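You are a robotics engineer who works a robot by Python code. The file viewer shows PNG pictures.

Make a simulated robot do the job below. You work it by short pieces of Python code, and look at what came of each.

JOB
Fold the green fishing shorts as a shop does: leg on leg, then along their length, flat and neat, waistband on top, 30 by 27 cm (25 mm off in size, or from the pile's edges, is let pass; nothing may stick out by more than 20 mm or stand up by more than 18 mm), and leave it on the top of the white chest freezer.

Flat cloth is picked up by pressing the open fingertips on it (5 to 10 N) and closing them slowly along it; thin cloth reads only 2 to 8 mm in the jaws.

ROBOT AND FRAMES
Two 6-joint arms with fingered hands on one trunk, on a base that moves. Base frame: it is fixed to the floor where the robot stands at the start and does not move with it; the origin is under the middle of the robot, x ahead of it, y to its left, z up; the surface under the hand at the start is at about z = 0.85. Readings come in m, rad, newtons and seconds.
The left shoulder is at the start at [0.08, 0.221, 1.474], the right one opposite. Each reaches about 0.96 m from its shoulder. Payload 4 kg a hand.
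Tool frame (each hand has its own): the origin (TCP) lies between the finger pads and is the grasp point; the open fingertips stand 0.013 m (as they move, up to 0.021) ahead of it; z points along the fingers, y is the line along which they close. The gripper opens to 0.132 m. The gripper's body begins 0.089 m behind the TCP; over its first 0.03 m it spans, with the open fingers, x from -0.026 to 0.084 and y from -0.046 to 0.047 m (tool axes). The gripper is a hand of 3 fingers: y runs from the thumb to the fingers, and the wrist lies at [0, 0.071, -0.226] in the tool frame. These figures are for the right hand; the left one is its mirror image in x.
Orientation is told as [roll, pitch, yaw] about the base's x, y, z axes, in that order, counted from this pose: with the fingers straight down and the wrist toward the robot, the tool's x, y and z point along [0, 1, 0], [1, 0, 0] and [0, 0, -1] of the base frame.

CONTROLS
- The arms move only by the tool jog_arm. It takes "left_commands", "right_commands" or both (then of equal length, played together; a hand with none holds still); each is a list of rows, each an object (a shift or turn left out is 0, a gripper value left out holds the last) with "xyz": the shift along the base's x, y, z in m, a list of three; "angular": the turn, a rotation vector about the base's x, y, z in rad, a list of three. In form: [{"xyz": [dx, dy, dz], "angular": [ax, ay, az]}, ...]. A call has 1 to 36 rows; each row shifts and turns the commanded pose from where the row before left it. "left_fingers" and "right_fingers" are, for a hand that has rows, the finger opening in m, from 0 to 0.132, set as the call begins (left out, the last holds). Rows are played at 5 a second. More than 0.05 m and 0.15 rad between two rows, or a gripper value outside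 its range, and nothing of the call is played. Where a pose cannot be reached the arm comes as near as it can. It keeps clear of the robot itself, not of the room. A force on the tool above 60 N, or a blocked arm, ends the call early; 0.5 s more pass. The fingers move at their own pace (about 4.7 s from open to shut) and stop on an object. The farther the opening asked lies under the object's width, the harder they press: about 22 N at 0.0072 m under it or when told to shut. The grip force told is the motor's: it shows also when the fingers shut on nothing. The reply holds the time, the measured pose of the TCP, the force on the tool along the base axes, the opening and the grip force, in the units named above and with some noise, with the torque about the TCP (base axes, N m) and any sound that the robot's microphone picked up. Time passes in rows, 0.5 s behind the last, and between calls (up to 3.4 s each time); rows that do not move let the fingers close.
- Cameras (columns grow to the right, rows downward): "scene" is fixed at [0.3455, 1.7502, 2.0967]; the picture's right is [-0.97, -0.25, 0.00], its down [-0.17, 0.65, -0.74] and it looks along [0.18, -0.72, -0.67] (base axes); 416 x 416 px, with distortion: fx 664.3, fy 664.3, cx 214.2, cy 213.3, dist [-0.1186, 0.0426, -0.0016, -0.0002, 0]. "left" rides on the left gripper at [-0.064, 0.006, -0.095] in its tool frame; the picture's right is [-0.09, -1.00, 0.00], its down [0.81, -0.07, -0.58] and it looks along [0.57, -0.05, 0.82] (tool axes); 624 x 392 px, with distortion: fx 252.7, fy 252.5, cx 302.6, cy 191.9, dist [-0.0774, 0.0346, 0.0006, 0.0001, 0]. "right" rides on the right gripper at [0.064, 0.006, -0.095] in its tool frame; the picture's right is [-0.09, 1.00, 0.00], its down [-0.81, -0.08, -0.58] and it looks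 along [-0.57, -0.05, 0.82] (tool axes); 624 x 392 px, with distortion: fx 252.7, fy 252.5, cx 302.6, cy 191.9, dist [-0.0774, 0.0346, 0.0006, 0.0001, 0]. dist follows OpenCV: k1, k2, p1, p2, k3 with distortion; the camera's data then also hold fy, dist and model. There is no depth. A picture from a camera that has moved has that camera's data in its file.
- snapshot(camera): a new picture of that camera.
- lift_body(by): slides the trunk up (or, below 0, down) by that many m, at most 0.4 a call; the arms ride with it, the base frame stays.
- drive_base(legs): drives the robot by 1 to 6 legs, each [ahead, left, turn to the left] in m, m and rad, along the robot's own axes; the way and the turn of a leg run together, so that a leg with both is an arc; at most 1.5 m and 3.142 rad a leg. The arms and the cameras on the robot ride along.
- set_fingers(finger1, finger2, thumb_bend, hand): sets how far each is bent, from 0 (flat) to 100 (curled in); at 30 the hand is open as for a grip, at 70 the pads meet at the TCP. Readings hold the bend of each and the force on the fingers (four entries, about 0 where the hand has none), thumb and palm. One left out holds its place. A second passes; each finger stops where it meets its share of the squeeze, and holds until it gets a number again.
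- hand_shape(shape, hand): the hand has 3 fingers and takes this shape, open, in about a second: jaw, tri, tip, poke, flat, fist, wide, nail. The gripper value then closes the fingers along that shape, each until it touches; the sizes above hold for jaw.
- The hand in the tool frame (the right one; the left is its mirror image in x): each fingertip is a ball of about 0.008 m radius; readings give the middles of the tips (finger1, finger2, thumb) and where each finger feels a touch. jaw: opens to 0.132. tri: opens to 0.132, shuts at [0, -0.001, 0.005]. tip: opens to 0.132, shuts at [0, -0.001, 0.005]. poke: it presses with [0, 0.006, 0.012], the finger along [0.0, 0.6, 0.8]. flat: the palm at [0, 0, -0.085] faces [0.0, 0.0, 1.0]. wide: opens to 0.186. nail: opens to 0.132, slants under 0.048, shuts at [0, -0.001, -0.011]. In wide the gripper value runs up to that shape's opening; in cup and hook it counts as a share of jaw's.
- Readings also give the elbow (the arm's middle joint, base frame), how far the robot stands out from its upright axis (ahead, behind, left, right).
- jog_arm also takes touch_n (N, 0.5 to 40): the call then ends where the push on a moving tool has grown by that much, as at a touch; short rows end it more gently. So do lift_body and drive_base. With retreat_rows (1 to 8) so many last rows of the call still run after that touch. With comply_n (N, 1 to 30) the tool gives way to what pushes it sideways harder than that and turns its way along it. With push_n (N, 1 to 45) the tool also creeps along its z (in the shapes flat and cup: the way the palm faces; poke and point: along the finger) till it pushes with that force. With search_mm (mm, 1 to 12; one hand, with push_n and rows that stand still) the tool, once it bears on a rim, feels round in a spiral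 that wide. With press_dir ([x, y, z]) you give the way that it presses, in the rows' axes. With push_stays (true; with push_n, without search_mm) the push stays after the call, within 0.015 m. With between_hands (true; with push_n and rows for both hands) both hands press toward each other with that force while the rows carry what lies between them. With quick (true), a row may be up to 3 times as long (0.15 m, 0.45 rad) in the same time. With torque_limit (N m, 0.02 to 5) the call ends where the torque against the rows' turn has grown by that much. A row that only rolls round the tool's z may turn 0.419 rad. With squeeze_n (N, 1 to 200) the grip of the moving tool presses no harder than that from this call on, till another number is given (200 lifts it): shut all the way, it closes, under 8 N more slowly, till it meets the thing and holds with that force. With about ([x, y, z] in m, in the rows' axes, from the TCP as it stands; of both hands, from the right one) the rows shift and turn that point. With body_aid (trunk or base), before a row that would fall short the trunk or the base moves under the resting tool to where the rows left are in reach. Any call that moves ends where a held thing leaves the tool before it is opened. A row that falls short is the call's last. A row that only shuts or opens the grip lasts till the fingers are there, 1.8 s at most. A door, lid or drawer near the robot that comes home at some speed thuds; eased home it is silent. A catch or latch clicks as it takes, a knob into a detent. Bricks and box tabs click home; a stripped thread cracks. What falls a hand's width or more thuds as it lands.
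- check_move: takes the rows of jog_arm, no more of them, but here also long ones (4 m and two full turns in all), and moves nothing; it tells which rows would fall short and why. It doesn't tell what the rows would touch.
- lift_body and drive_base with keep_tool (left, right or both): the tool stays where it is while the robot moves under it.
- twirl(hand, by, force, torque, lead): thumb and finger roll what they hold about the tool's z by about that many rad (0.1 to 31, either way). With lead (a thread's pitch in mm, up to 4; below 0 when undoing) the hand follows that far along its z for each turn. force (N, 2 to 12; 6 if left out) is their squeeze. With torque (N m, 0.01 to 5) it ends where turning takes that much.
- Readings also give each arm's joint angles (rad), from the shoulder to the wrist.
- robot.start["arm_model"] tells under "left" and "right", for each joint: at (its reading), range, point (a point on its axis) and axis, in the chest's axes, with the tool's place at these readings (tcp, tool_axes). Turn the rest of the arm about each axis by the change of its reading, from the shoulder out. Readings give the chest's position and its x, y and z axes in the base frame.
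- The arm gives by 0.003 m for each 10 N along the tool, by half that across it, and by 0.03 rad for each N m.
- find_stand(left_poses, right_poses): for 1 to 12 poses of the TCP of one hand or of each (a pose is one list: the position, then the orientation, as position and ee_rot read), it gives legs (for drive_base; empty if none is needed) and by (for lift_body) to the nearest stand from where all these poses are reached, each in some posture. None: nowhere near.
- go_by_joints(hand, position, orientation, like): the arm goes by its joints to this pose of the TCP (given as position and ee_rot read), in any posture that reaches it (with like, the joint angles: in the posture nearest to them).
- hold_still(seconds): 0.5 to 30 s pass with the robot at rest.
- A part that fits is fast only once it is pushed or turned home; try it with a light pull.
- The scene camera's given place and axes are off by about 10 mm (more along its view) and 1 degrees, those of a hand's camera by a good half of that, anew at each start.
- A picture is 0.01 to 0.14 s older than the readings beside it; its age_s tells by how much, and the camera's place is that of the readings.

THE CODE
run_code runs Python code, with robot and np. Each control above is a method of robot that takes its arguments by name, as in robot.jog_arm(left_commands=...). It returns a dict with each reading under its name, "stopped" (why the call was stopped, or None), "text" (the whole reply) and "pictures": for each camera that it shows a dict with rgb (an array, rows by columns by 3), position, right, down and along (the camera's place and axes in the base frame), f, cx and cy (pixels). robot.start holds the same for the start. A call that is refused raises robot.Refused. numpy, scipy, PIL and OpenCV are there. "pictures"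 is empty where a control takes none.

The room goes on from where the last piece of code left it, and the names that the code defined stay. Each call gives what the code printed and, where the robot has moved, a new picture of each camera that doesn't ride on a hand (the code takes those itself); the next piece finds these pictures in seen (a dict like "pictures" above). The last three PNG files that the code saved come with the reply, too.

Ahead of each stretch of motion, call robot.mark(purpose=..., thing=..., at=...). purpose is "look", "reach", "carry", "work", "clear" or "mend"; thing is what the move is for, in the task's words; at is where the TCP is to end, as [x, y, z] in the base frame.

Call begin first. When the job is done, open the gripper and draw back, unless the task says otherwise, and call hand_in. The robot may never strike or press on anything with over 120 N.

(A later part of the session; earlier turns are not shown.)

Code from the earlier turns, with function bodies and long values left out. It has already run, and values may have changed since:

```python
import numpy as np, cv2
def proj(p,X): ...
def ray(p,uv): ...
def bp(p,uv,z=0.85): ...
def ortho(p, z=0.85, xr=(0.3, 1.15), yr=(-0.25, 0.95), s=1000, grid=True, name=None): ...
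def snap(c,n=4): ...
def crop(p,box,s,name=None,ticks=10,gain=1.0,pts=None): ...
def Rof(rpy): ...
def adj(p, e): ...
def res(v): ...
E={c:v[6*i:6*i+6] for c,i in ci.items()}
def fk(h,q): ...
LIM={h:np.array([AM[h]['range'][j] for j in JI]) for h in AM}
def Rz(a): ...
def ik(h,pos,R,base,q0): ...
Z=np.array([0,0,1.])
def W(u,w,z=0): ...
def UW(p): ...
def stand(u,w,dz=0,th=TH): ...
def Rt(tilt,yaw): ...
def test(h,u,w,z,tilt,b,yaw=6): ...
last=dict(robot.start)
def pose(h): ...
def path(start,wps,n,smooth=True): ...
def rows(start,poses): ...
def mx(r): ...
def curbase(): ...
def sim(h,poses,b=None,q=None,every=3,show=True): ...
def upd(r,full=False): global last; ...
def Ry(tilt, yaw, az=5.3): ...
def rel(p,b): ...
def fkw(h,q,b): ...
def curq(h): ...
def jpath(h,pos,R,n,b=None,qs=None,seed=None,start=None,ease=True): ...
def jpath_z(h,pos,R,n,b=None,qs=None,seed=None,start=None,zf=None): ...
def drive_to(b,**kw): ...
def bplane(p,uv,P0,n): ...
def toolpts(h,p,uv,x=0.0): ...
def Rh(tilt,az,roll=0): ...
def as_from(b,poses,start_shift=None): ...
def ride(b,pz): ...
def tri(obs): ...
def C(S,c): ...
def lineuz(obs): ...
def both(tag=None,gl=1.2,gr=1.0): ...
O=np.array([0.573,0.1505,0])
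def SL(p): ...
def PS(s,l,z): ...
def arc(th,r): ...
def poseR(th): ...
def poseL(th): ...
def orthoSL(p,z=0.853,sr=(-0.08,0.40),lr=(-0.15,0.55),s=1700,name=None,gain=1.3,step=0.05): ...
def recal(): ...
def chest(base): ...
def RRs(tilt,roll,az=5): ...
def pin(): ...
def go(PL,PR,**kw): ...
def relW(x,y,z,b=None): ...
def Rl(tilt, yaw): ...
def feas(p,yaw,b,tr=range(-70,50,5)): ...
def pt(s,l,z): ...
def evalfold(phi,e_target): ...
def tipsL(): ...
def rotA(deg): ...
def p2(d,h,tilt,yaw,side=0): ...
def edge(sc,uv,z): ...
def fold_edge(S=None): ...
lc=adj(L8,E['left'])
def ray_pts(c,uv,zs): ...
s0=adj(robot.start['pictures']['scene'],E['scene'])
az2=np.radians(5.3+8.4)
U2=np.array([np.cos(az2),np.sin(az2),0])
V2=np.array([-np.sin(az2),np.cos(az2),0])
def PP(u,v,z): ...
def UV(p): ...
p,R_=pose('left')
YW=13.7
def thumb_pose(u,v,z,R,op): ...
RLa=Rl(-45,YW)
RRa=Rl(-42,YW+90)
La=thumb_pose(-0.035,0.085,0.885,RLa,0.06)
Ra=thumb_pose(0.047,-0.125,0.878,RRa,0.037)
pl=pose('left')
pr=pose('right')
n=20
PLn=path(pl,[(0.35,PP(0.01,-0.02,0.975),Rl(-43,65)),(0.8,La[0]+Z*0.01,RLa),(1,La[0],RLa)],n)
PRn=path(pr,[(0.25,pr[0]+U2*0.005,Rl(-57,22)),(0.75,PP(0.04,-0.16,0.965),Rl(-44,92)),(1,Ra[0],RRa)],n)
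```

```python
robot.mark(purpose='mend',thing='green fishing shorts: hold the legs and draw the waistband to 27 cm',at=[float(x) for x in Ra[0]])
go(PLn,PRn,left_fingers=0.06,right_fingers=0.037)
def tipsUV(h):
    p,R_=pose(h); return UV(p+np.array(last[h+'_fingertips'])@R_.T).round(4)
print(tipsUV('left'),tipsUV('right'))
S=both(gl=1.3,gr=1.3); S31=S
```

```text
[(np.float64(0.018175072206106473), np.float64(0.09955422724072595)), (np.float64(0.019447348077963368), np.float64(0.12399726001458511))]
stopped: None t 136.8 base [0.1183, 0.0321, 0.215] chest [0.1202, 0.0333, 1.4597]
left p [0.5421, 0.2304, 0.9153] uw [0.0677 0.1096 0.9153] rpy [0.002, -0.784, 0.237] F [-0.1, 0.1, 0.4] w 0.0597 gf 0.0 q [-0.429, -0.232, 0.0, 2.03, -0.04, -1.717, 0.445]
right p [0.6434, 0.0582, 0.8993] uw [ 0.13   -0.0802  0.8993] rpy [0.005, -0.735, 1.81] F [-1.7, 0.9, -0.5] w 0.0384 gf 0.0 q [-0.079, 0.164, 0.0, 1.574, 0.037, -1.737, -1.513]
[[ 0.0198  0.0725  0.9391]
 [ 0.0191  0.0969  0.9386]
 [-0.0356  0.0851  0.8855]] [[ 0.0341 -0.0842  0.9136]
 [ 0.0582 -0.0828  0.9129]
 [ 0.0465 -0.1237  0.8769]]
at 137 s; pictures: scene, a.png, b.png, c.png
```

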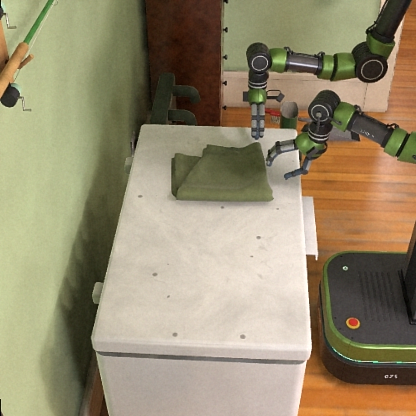

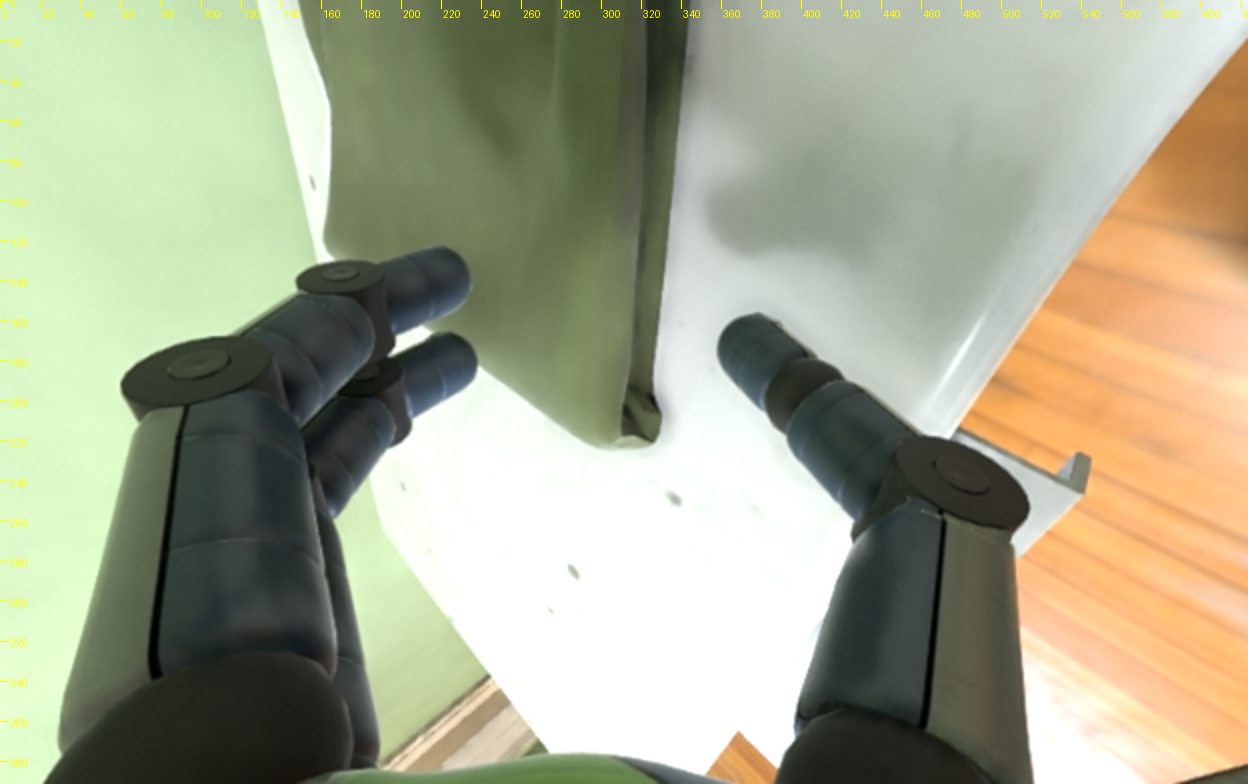

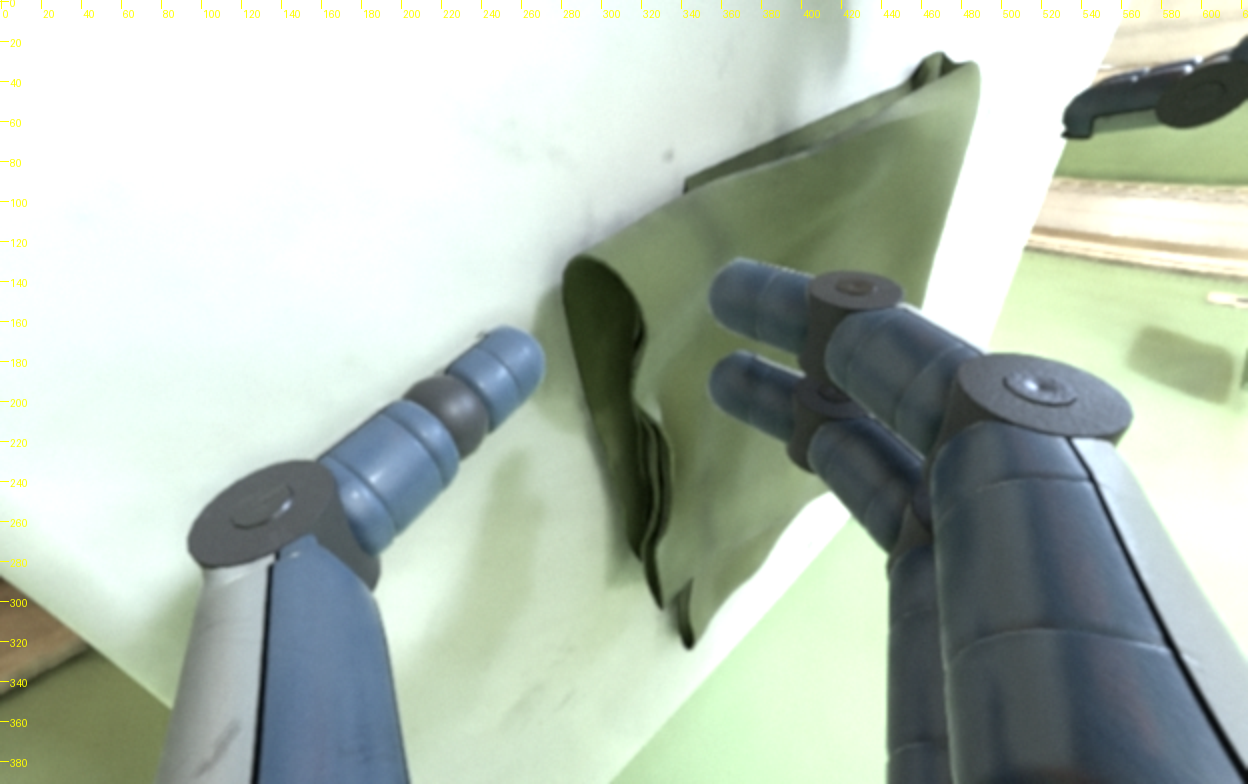

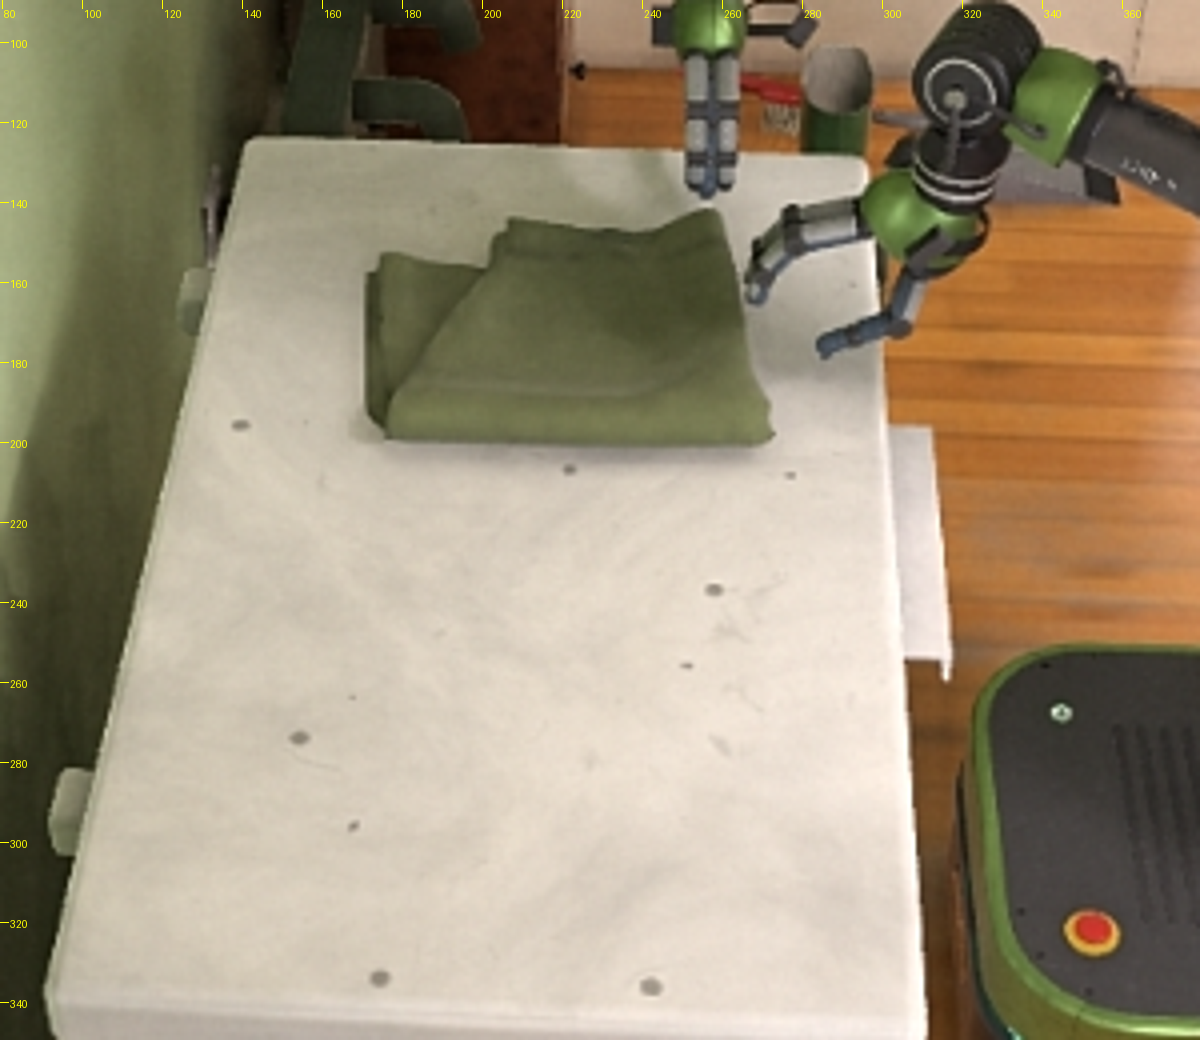

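```python
L8=snap('left',8); R8=snap('right',8); Sc=snap('scene',8)
lc=adj(L8,E['left']); rc=adj(R8,E['right']); sc=adj(Sc,E['scene'])
crop(L8,(250,0,380,240),4,'a.png',gain=1.5,ticks=10)
crop(R8,(270,10,500,140),5,'b.png',gain=1.2,ticks=10)
crop(R8,(260,110,380,335),5,'c.png',gain=1.6,ticks=10)
print(UV(np.array(lc['position'])),UV(np.array(rc['position'])))
def rp(c,uv,zs): return [UV(bp(c,[uv],z))[0].round(3).tolist() for z in zs]
print('L legs edge'); 
for uv in [(342,10),(337,80),(332,140),(328,185),(330,208),(325,221)]: print(uv,rp(lc,uv,(0.851,0.858)))
print('L flap edge')
for uv in [(323,10),(321,80),(318,140),(314,185),(310,215)]: print(uv,rp(lc,uv,(0.862,0.872,0.882)))
print('R legs edge')
for uv in [(342,88),(380,73),(420,57),(453,42),(468,26)]: print(uv,rp(rc,uv,(0.851,0.858)))
print('R flap edge')
for uv in [(290,127),(342,97),(380,83),(420,68),(455,46)]: print(uv,rp(rc,uv,(0.862,0.872,0.882)))
```

```text
[-0.079   0.0234  0.99  ] [-0.0149 -0.1696  0.9702]
L legs edge
(342, 10) [[0.028, 0.017, 0.851], [0.023, 0.017, 0.858]]
(337, 80) [[0.024, 0.054, 0.851], [0.019, 0.053, 0.858]]
(332, 140) [[0.02, 0.094, 0.851], [0.015, 0.091, 0.858]]
(328, 185) [[0.017, 0.131, 0.851], [0.012, 0.126, 0.858]]
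(330, 208) [[0.011, 0.151, 0.851], [0.006, 0.145, 0.858]]
(325, 221) [[0.013, 0.167, 0.851], [0.009, 0.16, 0.858]]
L flap edge
(323, 10) [[0.033, 0.018, 0.862], [0.024, 0.018, 0.872], [0.016, 0.019, 0.882]]
(321, 80) [[0.028, 0.054, 0.862], [0.02, 0.052, 0.872], [0.011, 0.05, 0.882]]
(318, 140) [[0.024, 0.093, 0.862], [0.016, 0.088, 0.872], [0.008, 0.082, 0.882]]
(314, 185) [[0.022, 0.13, 0.862], [0.014, 0.121, 0.872], [0.006, 0.113, 0.882]]
(310, 215) [[0.022, 0.16, 0.862], [0.014, 0.149, 0.872], [0.006, 0.139, 0.882]]
R legs edge
(342, 88) [[0.026, -0.033, 0.851], [0.023, -0.041, 0.858]]
(380, 73) [[0.024, 0.012, 0.851], [0.021, 0.001, 0.858]]
(420, 57) [[0.02, 0.074, 0.851], [0.018, 0.06, 0.858]]
(453, 42) [[0.015, 0.143, 0.851], [0.013, 0.125, 0.858]]
(468, 26) [[0.003, 0.175, 0.851], [0.002, 0.155, 0.858]]
R flap edge
(290, 127) [[0.034, -0.089, 0.862], [0.029, -0.096, 0.872], [0.025, -0.104, 0.882]]
(342, 97) [[0.027, -0.046, 0.862], [0.023, -0.057, 0.872], [0.02, -0.068, 0.882]]
(380, 83) [[0.027, -0.004, 0.862], [0.023, -0.019, 0.872], [0.019, -0.035, 0.882]]
(420, 68) [[0.026, 0.055, 0.862], [0.022, 0.034, 0.872], [0.018, 0.013, 0.882]]
(455, 46) [[0.016, 0.121, 0.862], [0.013, 0.094, 0.872], [0.011, 0.067, 0.882]]
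at 137 s; pictures: a.png, b.png, c.png
```

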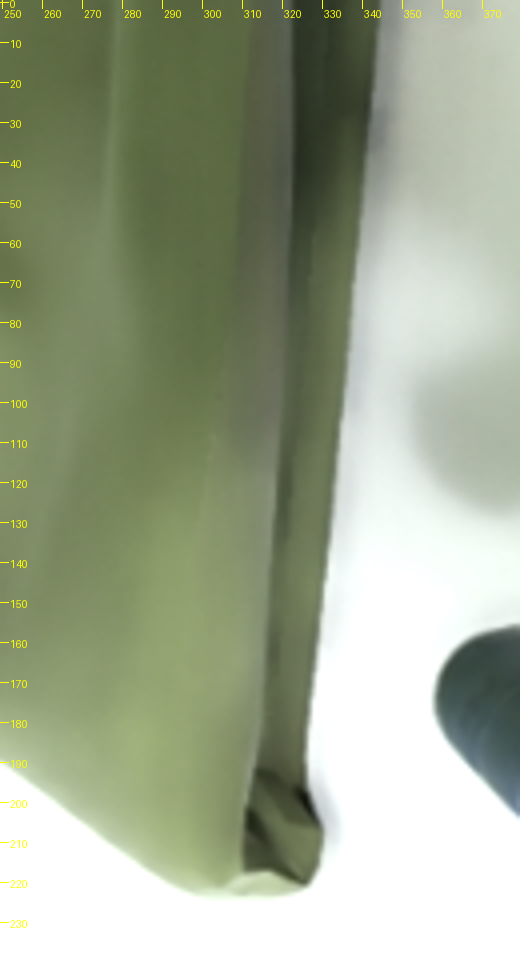

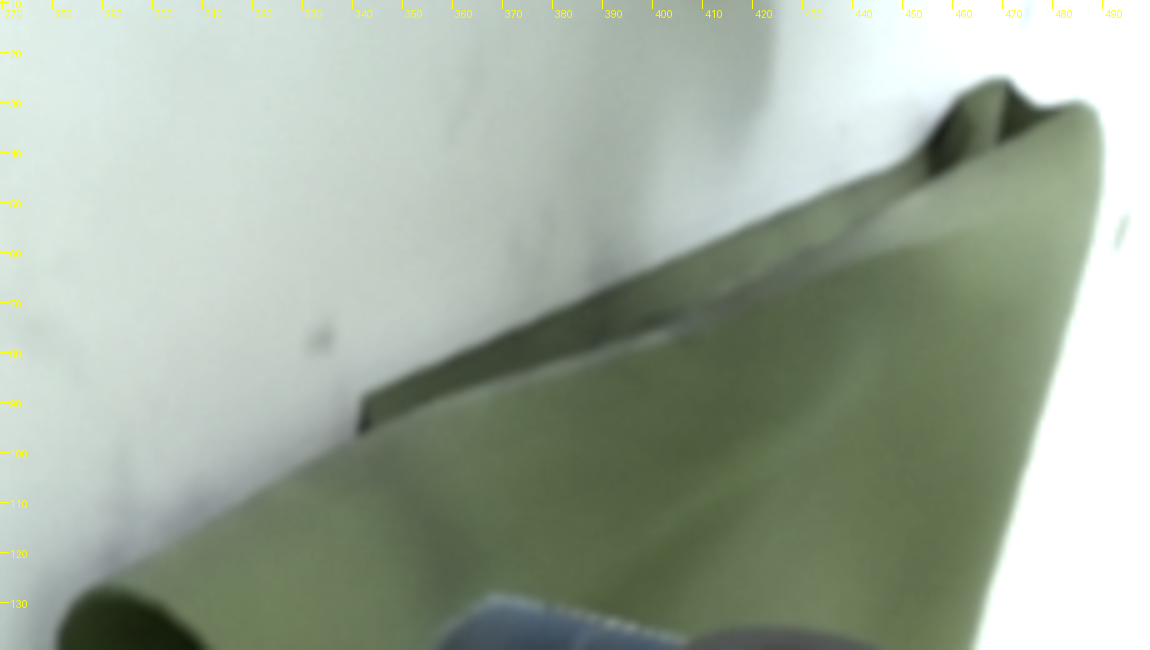

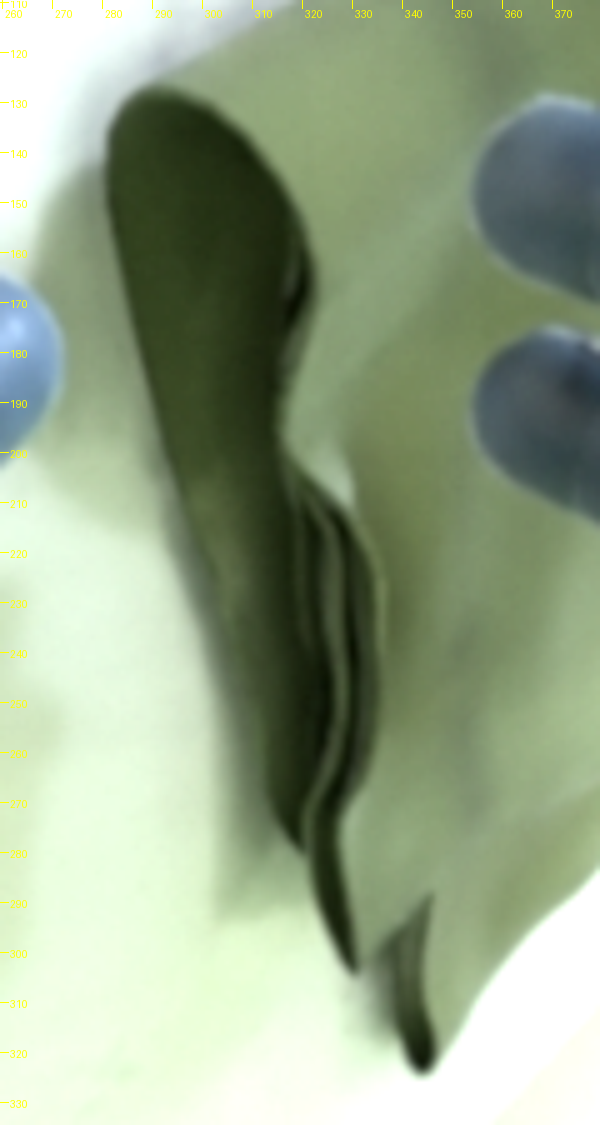

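```python
pl=pose('left'); pr=pose('right')
Rb=thumb_pose(0.051,-0.098,0.8685,RRa,0.0384); Rc=thumb_pose(0.052,-0.066,0.868,RRa,0.0384)
Lb=thumb_pose(-0.008,0.070,0.873,RLa,0.06)
robot.mark(purpose='mend',thing='near waist corner of the green fishing shorts',at=[float(x) for x in Rc[0]])
n=9
go(path(pl,[(1,Lb[0],RLa)],n),path(pr,[(0.42,Rb[0],RRa),(1,Rc[0],RRa)],n))
print(tipsUV('left'),tipsUV('right'))
S=both(gl=1.3,gr=1.4)
```

```text
[(np.float64(0.0037337556880634), np.float64(0.00023421264111630173)), (np.float64(0.008130756515775123), np.float64(0.0014364818075017704))]
stopped: None t 139.0 base [0.1183, 0.0321, 0.215] chest [0.1205, 0.0334, 1.4597]
left p [0.5731, 0.2223, 0.9025] uw [0.0963 0.0951 0.9025] rpy [-0.007, -0.789, 0.244] F [-0.3, -0.6, -0.1] w 0.0597 gf 0.0 q [-0.431, -0.155, 0.0, 1.92, -0.037, -1.679, 0.45]
right p [0.6354, 0.116, 0.8897] uw [ 0.1345 -0.022   0.8897] rpy [-0.005, -0.735, 1.817] F [-2.0, 0.8, -0.3] w 0.0387 gf 0.1 q [-0.206, 0.192, 0.0, 1.51, 0.035, -1.689, -1.388]
[[ 0.0479  0.0574  0.9265]
 [ 0.0471  0.0818  0.9259]
 [-0.0073  0.0697  0.8726]] [[ 0.0399 -0.0262  0.9039]
 [ 0.064  -0.0247  0.9034]
 [ 0.0526 -0.0656  0.8673]]
at 139 s; pictures: scene, a.png, b.png, c.png
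```

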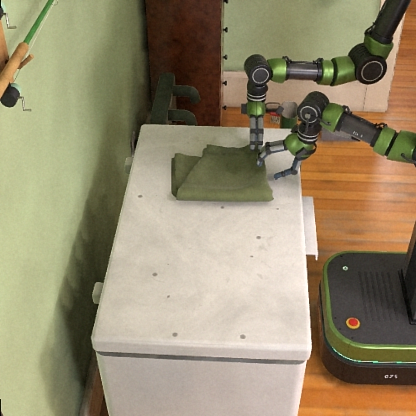

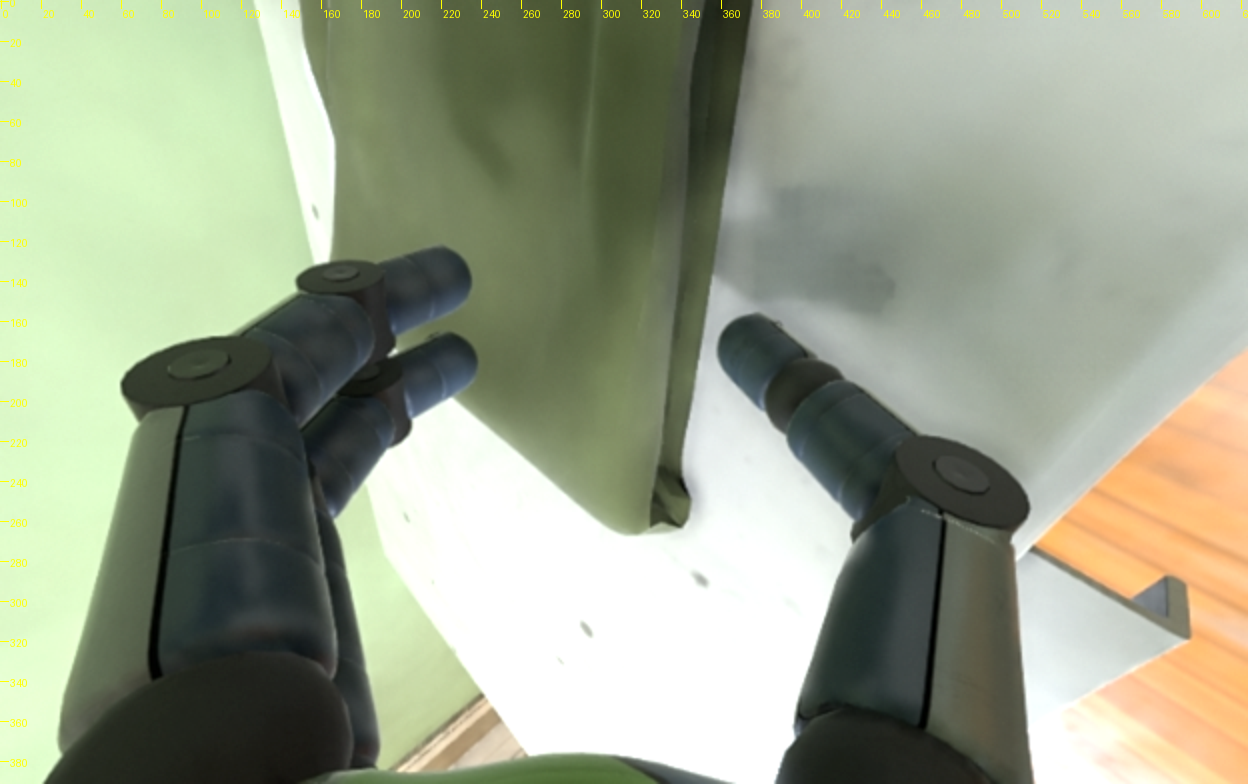

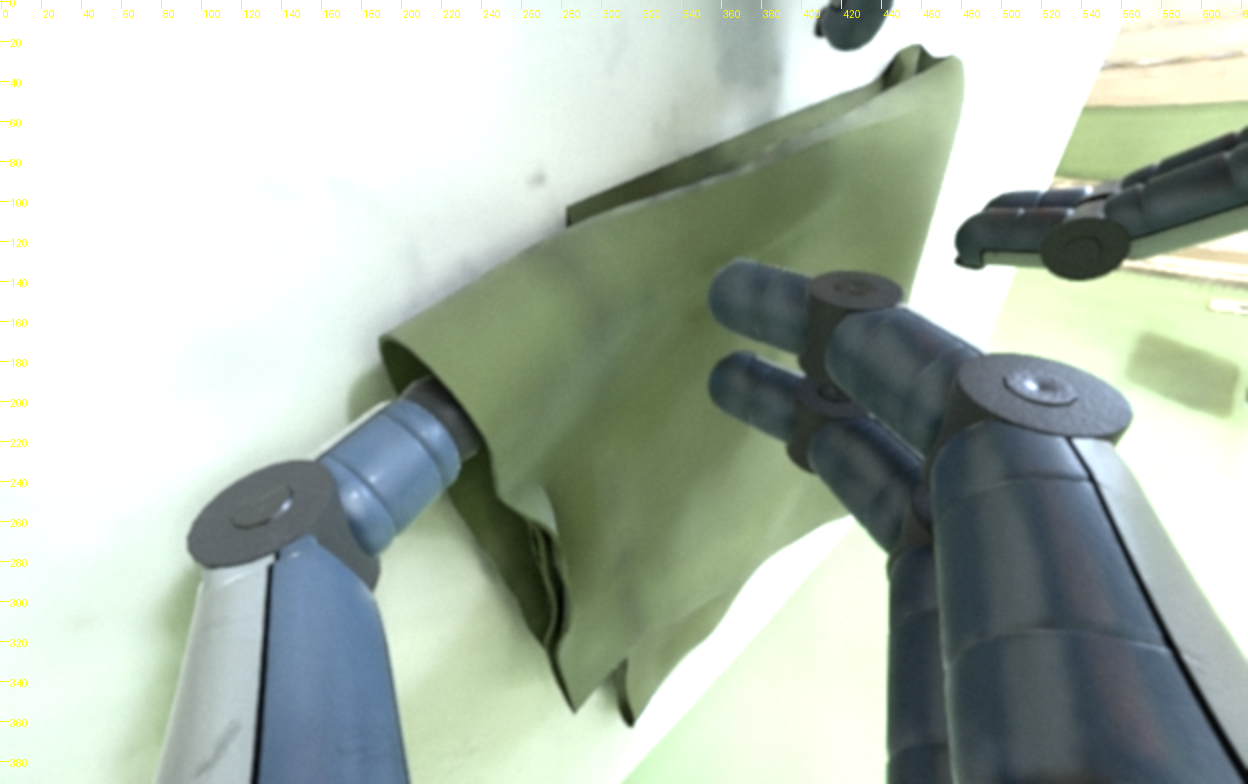

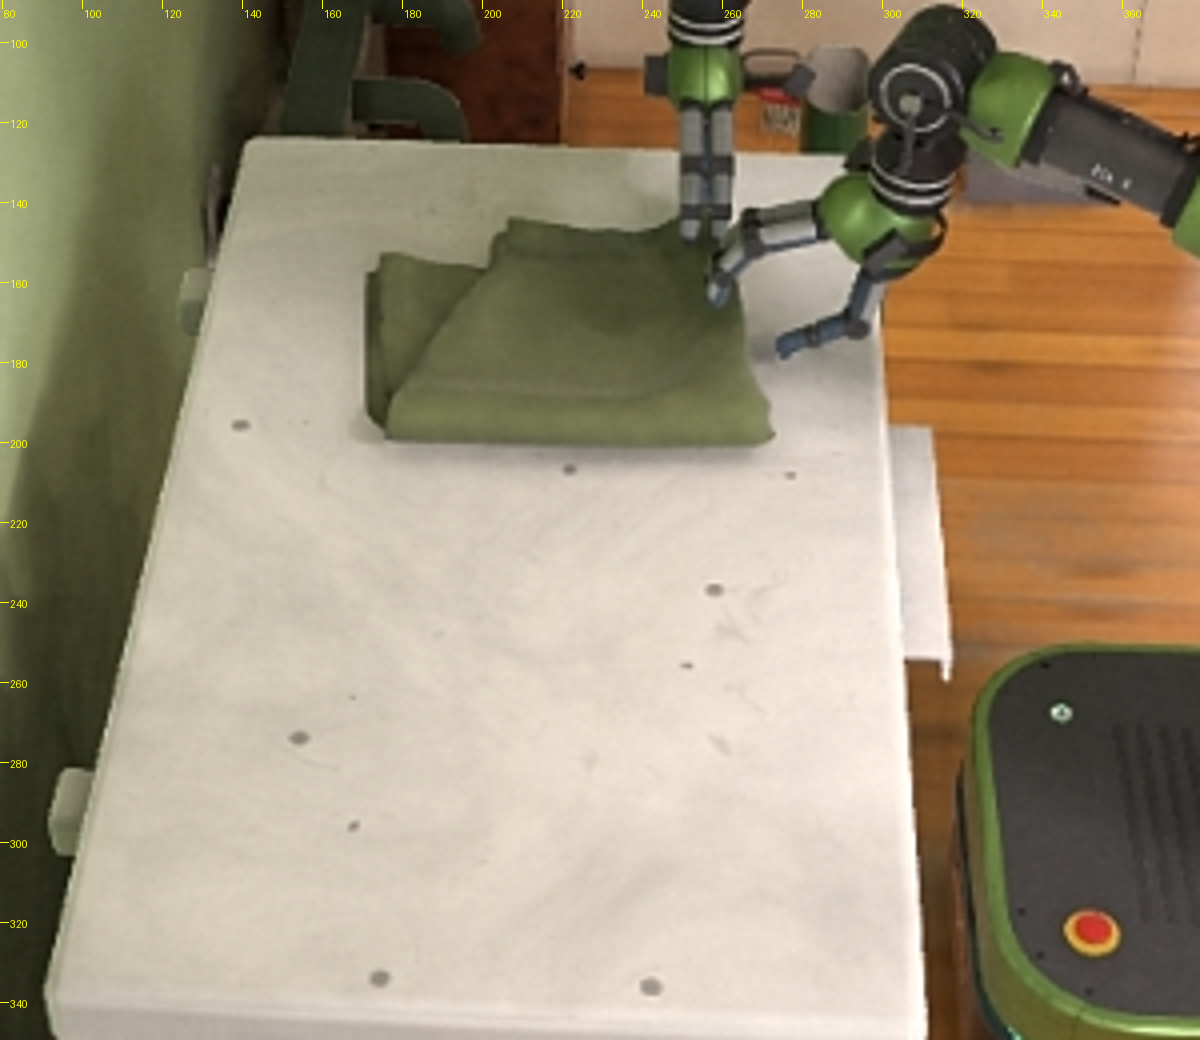

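```python
p,R_=pose('right')
p1=p-V2*0.008
p2_=p1+V2*0.009+U2*0.006+Z*0.05
robot.mark(purpose='mend',thing='near waist corner of the green fishing shorts',at=[float(x) for x in p2_])
P=path((p,R_),[(1,p1,R_)],6)+[(p1,R_)]*2+path((p1,R_),[(0.5,p1+V2*0.003+U2*0.003+Z*0.025,R_),(1,p2_,R_)],6)
go(None,P,right_fingers=0.0,squeeze_n=14)
print(tipsUV('left'),tipsUV('right'))
S=both(gl=1.3,gr=1.4); print(fold_edge())
```

```text
[(np.float64(0.008720613983774285), np.float64(3.491305956500671e-17))]
stopped: None t 142.2 base [0.1183, 0.0321, 0.215] chest [0.1204, 0.0336, 1.4597]
left p [0.5729, 0.2223, 0.9024] uw [0.0961 0.0952 0.9024] rpy [-0.007, -0.789, 0.244] F [-0.4, -0.7, 0.1] w 0.0597 gf 0.1 q [-0.431, -0.155, 0.0, 1.922, -0.037, -1.679, 0.45]
right p [0.6407, 0.1186, 0.9397] uw [ 0.1403 -0.0206  0.9397] rpy [-0.005, -0.735, 1.817] F [-2.1, 1.0, -1.6] w 0.0 gf 13.7 q [-0.206, 0.218, 0.0, 1.618, 0.037, -1.826, -1.381]
[[ 0.0477  0.0575  0.9264]
 [ 0.0469  0.0819  0.9258]
 [-0.0075  0.0697  0.8725]] [[ 0.0465 -0.0394  0.9388]
 [ 0.0706 -0.0388  0.9385]
 [ 0.0581 -0.0507  0.93  ]]
[[0.272, 0.184], [0.217, 0.195], [0.16, 0.188], [0.104, 0.18], [0.048, 0.172], [0.031, 0.167]]
at 142 s; pictures: scene, a.png, b.png, c.png
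```

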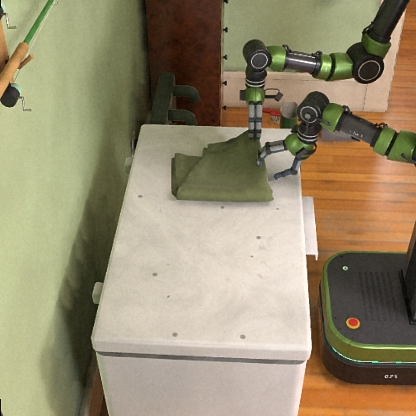

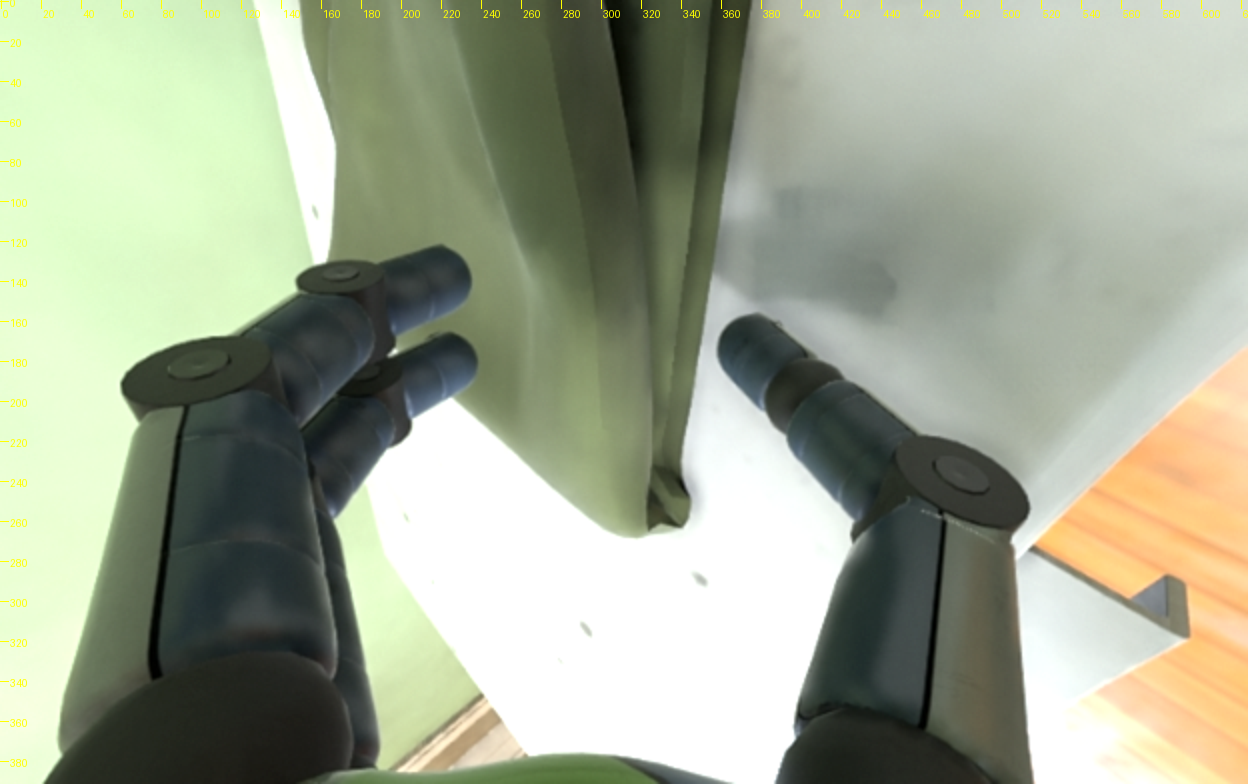

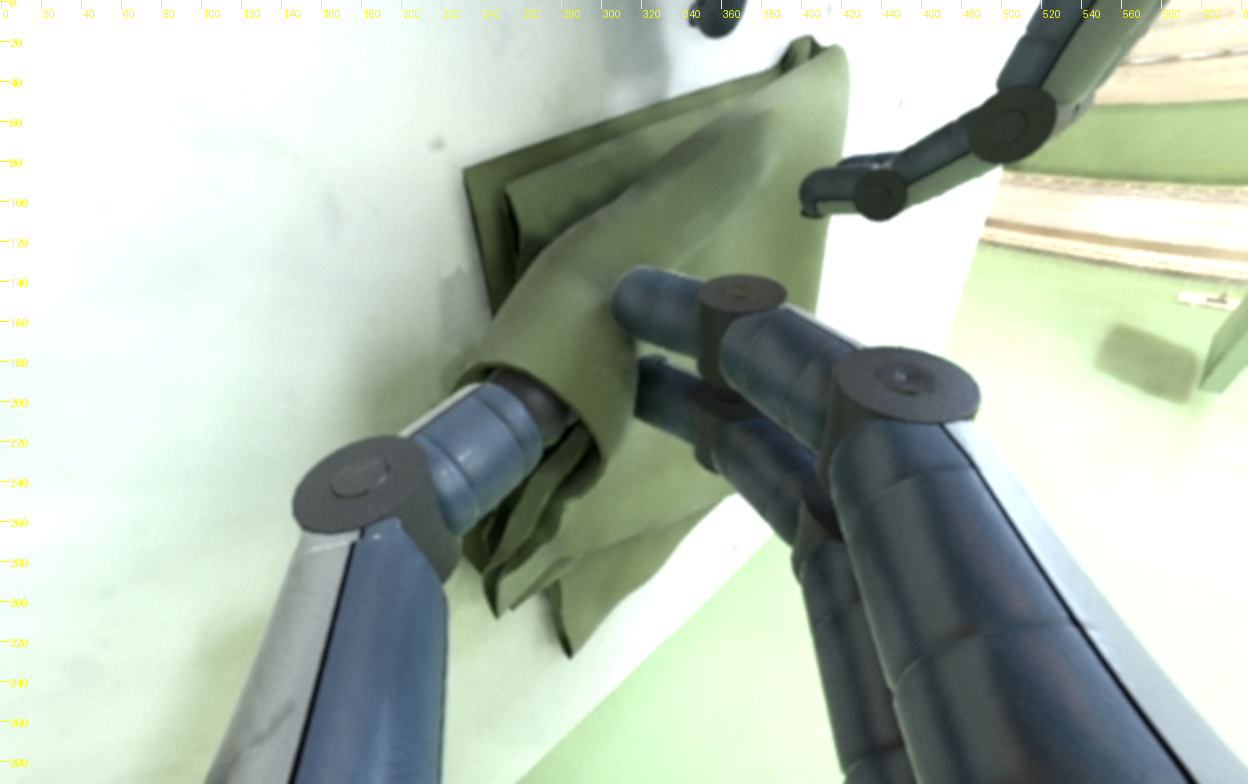

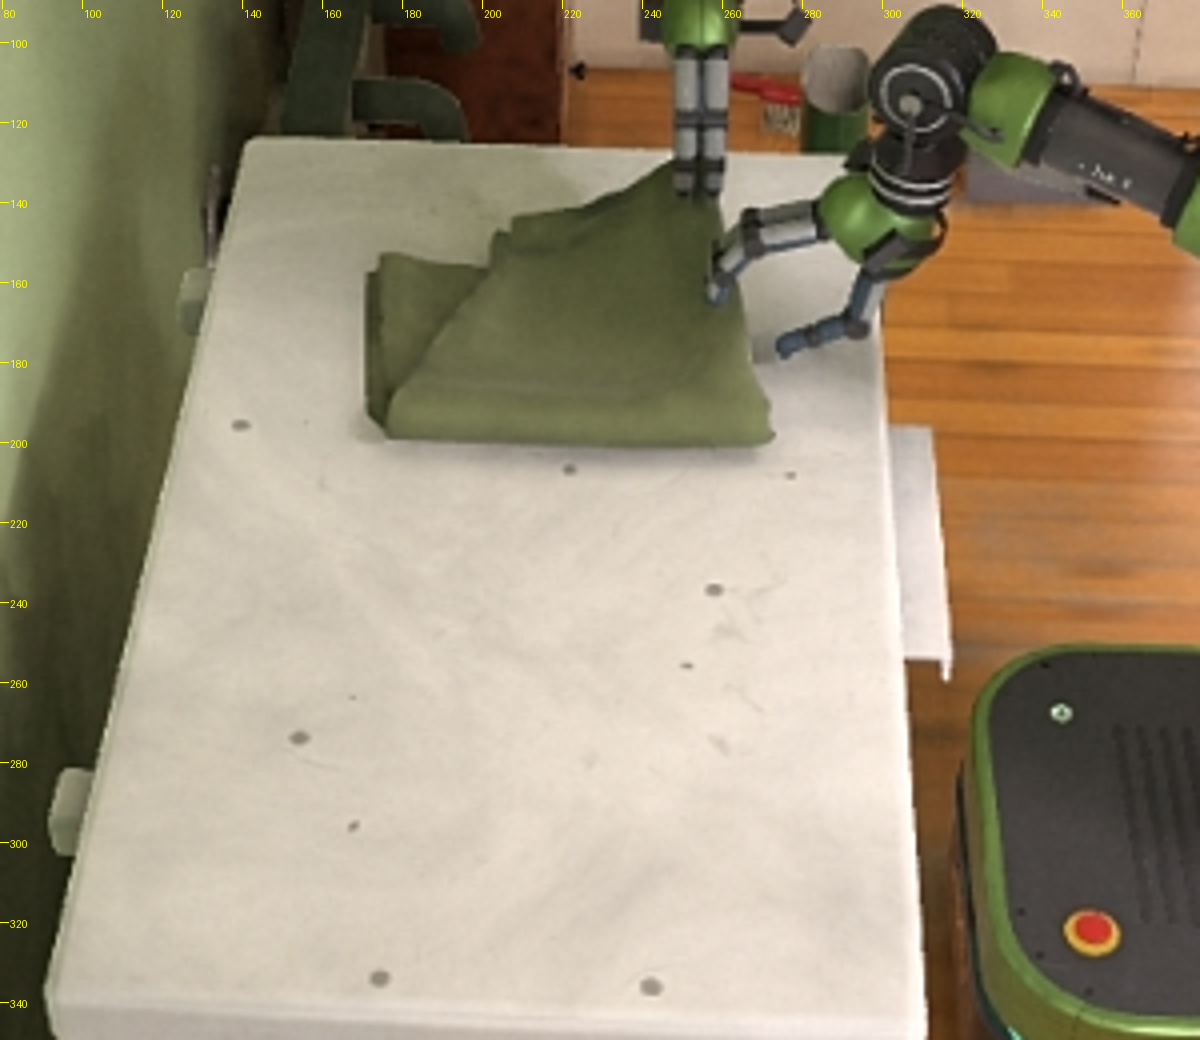

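```python
pl=pose('left')
La1=thumb_pose(0.018,0.062,0.8735,RLa,0.075); La2=thumb_pose(0.047,0.060,0.8705,RLa,0.075)
robot.mark(purpose='mend',thing='legs of the green fishing shorts, held down',at=[float(x) for x in La2[0]-Z*0.008])
go(path(pl,[(0.5,La1[0],RLa),(1,La2[0],RLa)],7),None,left_fingers=0.075)
print(tipsUV('left'))
p,R_=pose('left')
go(path((p,R_),[(1,p-Z*0.013,R_)],8),None,touch_n=5)
print(tipsUV('left'),last['left_finger forces'])
S=both(gl=1.3,gr=1.4); print(fold_edge())
```

```text
[(np.float64(0.009837235143492702), np.float64(0.0017470571526034765))]
stopped: None t 144.1 base [0.1183, 0.0321, 0.215] chest [0.121, 0.0335, 1.4597]
left p [0.6332, 0.2269, 0.9058] uw [0.156  0.0868 0.9058] rpy [0.005, -0.787, 0.234] F [-0.6, 0.0, 0.1] w 0.075 gf 0.1 q [-0.391, 0.002, 0.0, 1.772, -0.04, -1.689, 0.407]
right p [0.6409, 0.1185, 0.9394] uw [ 0.1404 -0.0208  0.9394] rpy [-0.005, -0.737, 1.817] F [-2.3, 1.0, -1.5] w 0.0 gf 13.0 q [-0.206, 0.218, 0.0, 1.62, 0.037, -1.826, -1.382]
[[0.1122 0.0483 0.9335]
 [0.1122 0.0724 0.9336]
 [0.046  0.0604 0.8697]]
[(np.float64(0.0016250000000000986), np.float64(1.7059953473591277e-16))]
stopped: stopped in row 8 (left hand): the force on the tool changed by as much as was asked; the commanded pose now lies on the row's line, as far along as the tool got t 146.3 base [0.1183, 0.0321, 0.215] chest [0.1206, 0.0335, 1.4596]
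left p [0.6326, 0.2264, 0.8982] uw [0.1553 0.0864 0.8982] rpy [0.005, -0.785, 0.236] F [0.0, 0.0, 4.1] w 0.0744 gf 0.1 q [-0.391, 0.0, 0.0, 1.751, -0.04, -1.67, 0.408]
right p [0.6409, 0.1186, 0.9394] uw [ 0.1405 -0.0207  0.9394] rpy [-0.005, -0.737, 1.817] F [-1.8, 1.2, -1.5] w 0.0 gf 14.2 q [-0.206, 0.22, 0.0, 1.618, 0.037, -1.824, -1.382]
[[0.1115 0.048  0.9259]
 [0.1115 0.0721 0.9259]
 [0.0478 0.0595 0.8622]] [0.0, 0.0, 0.0, 0.0, 0.0, 0.0]
[[0.272, 0.183], [0.217, 0.195], [0.16, 0.188], [0.104, 0.181], [0.048, 0.171], [0.031, 0.167]]
at 146 s; pictures: scene, a.png, b.png, c.png
```

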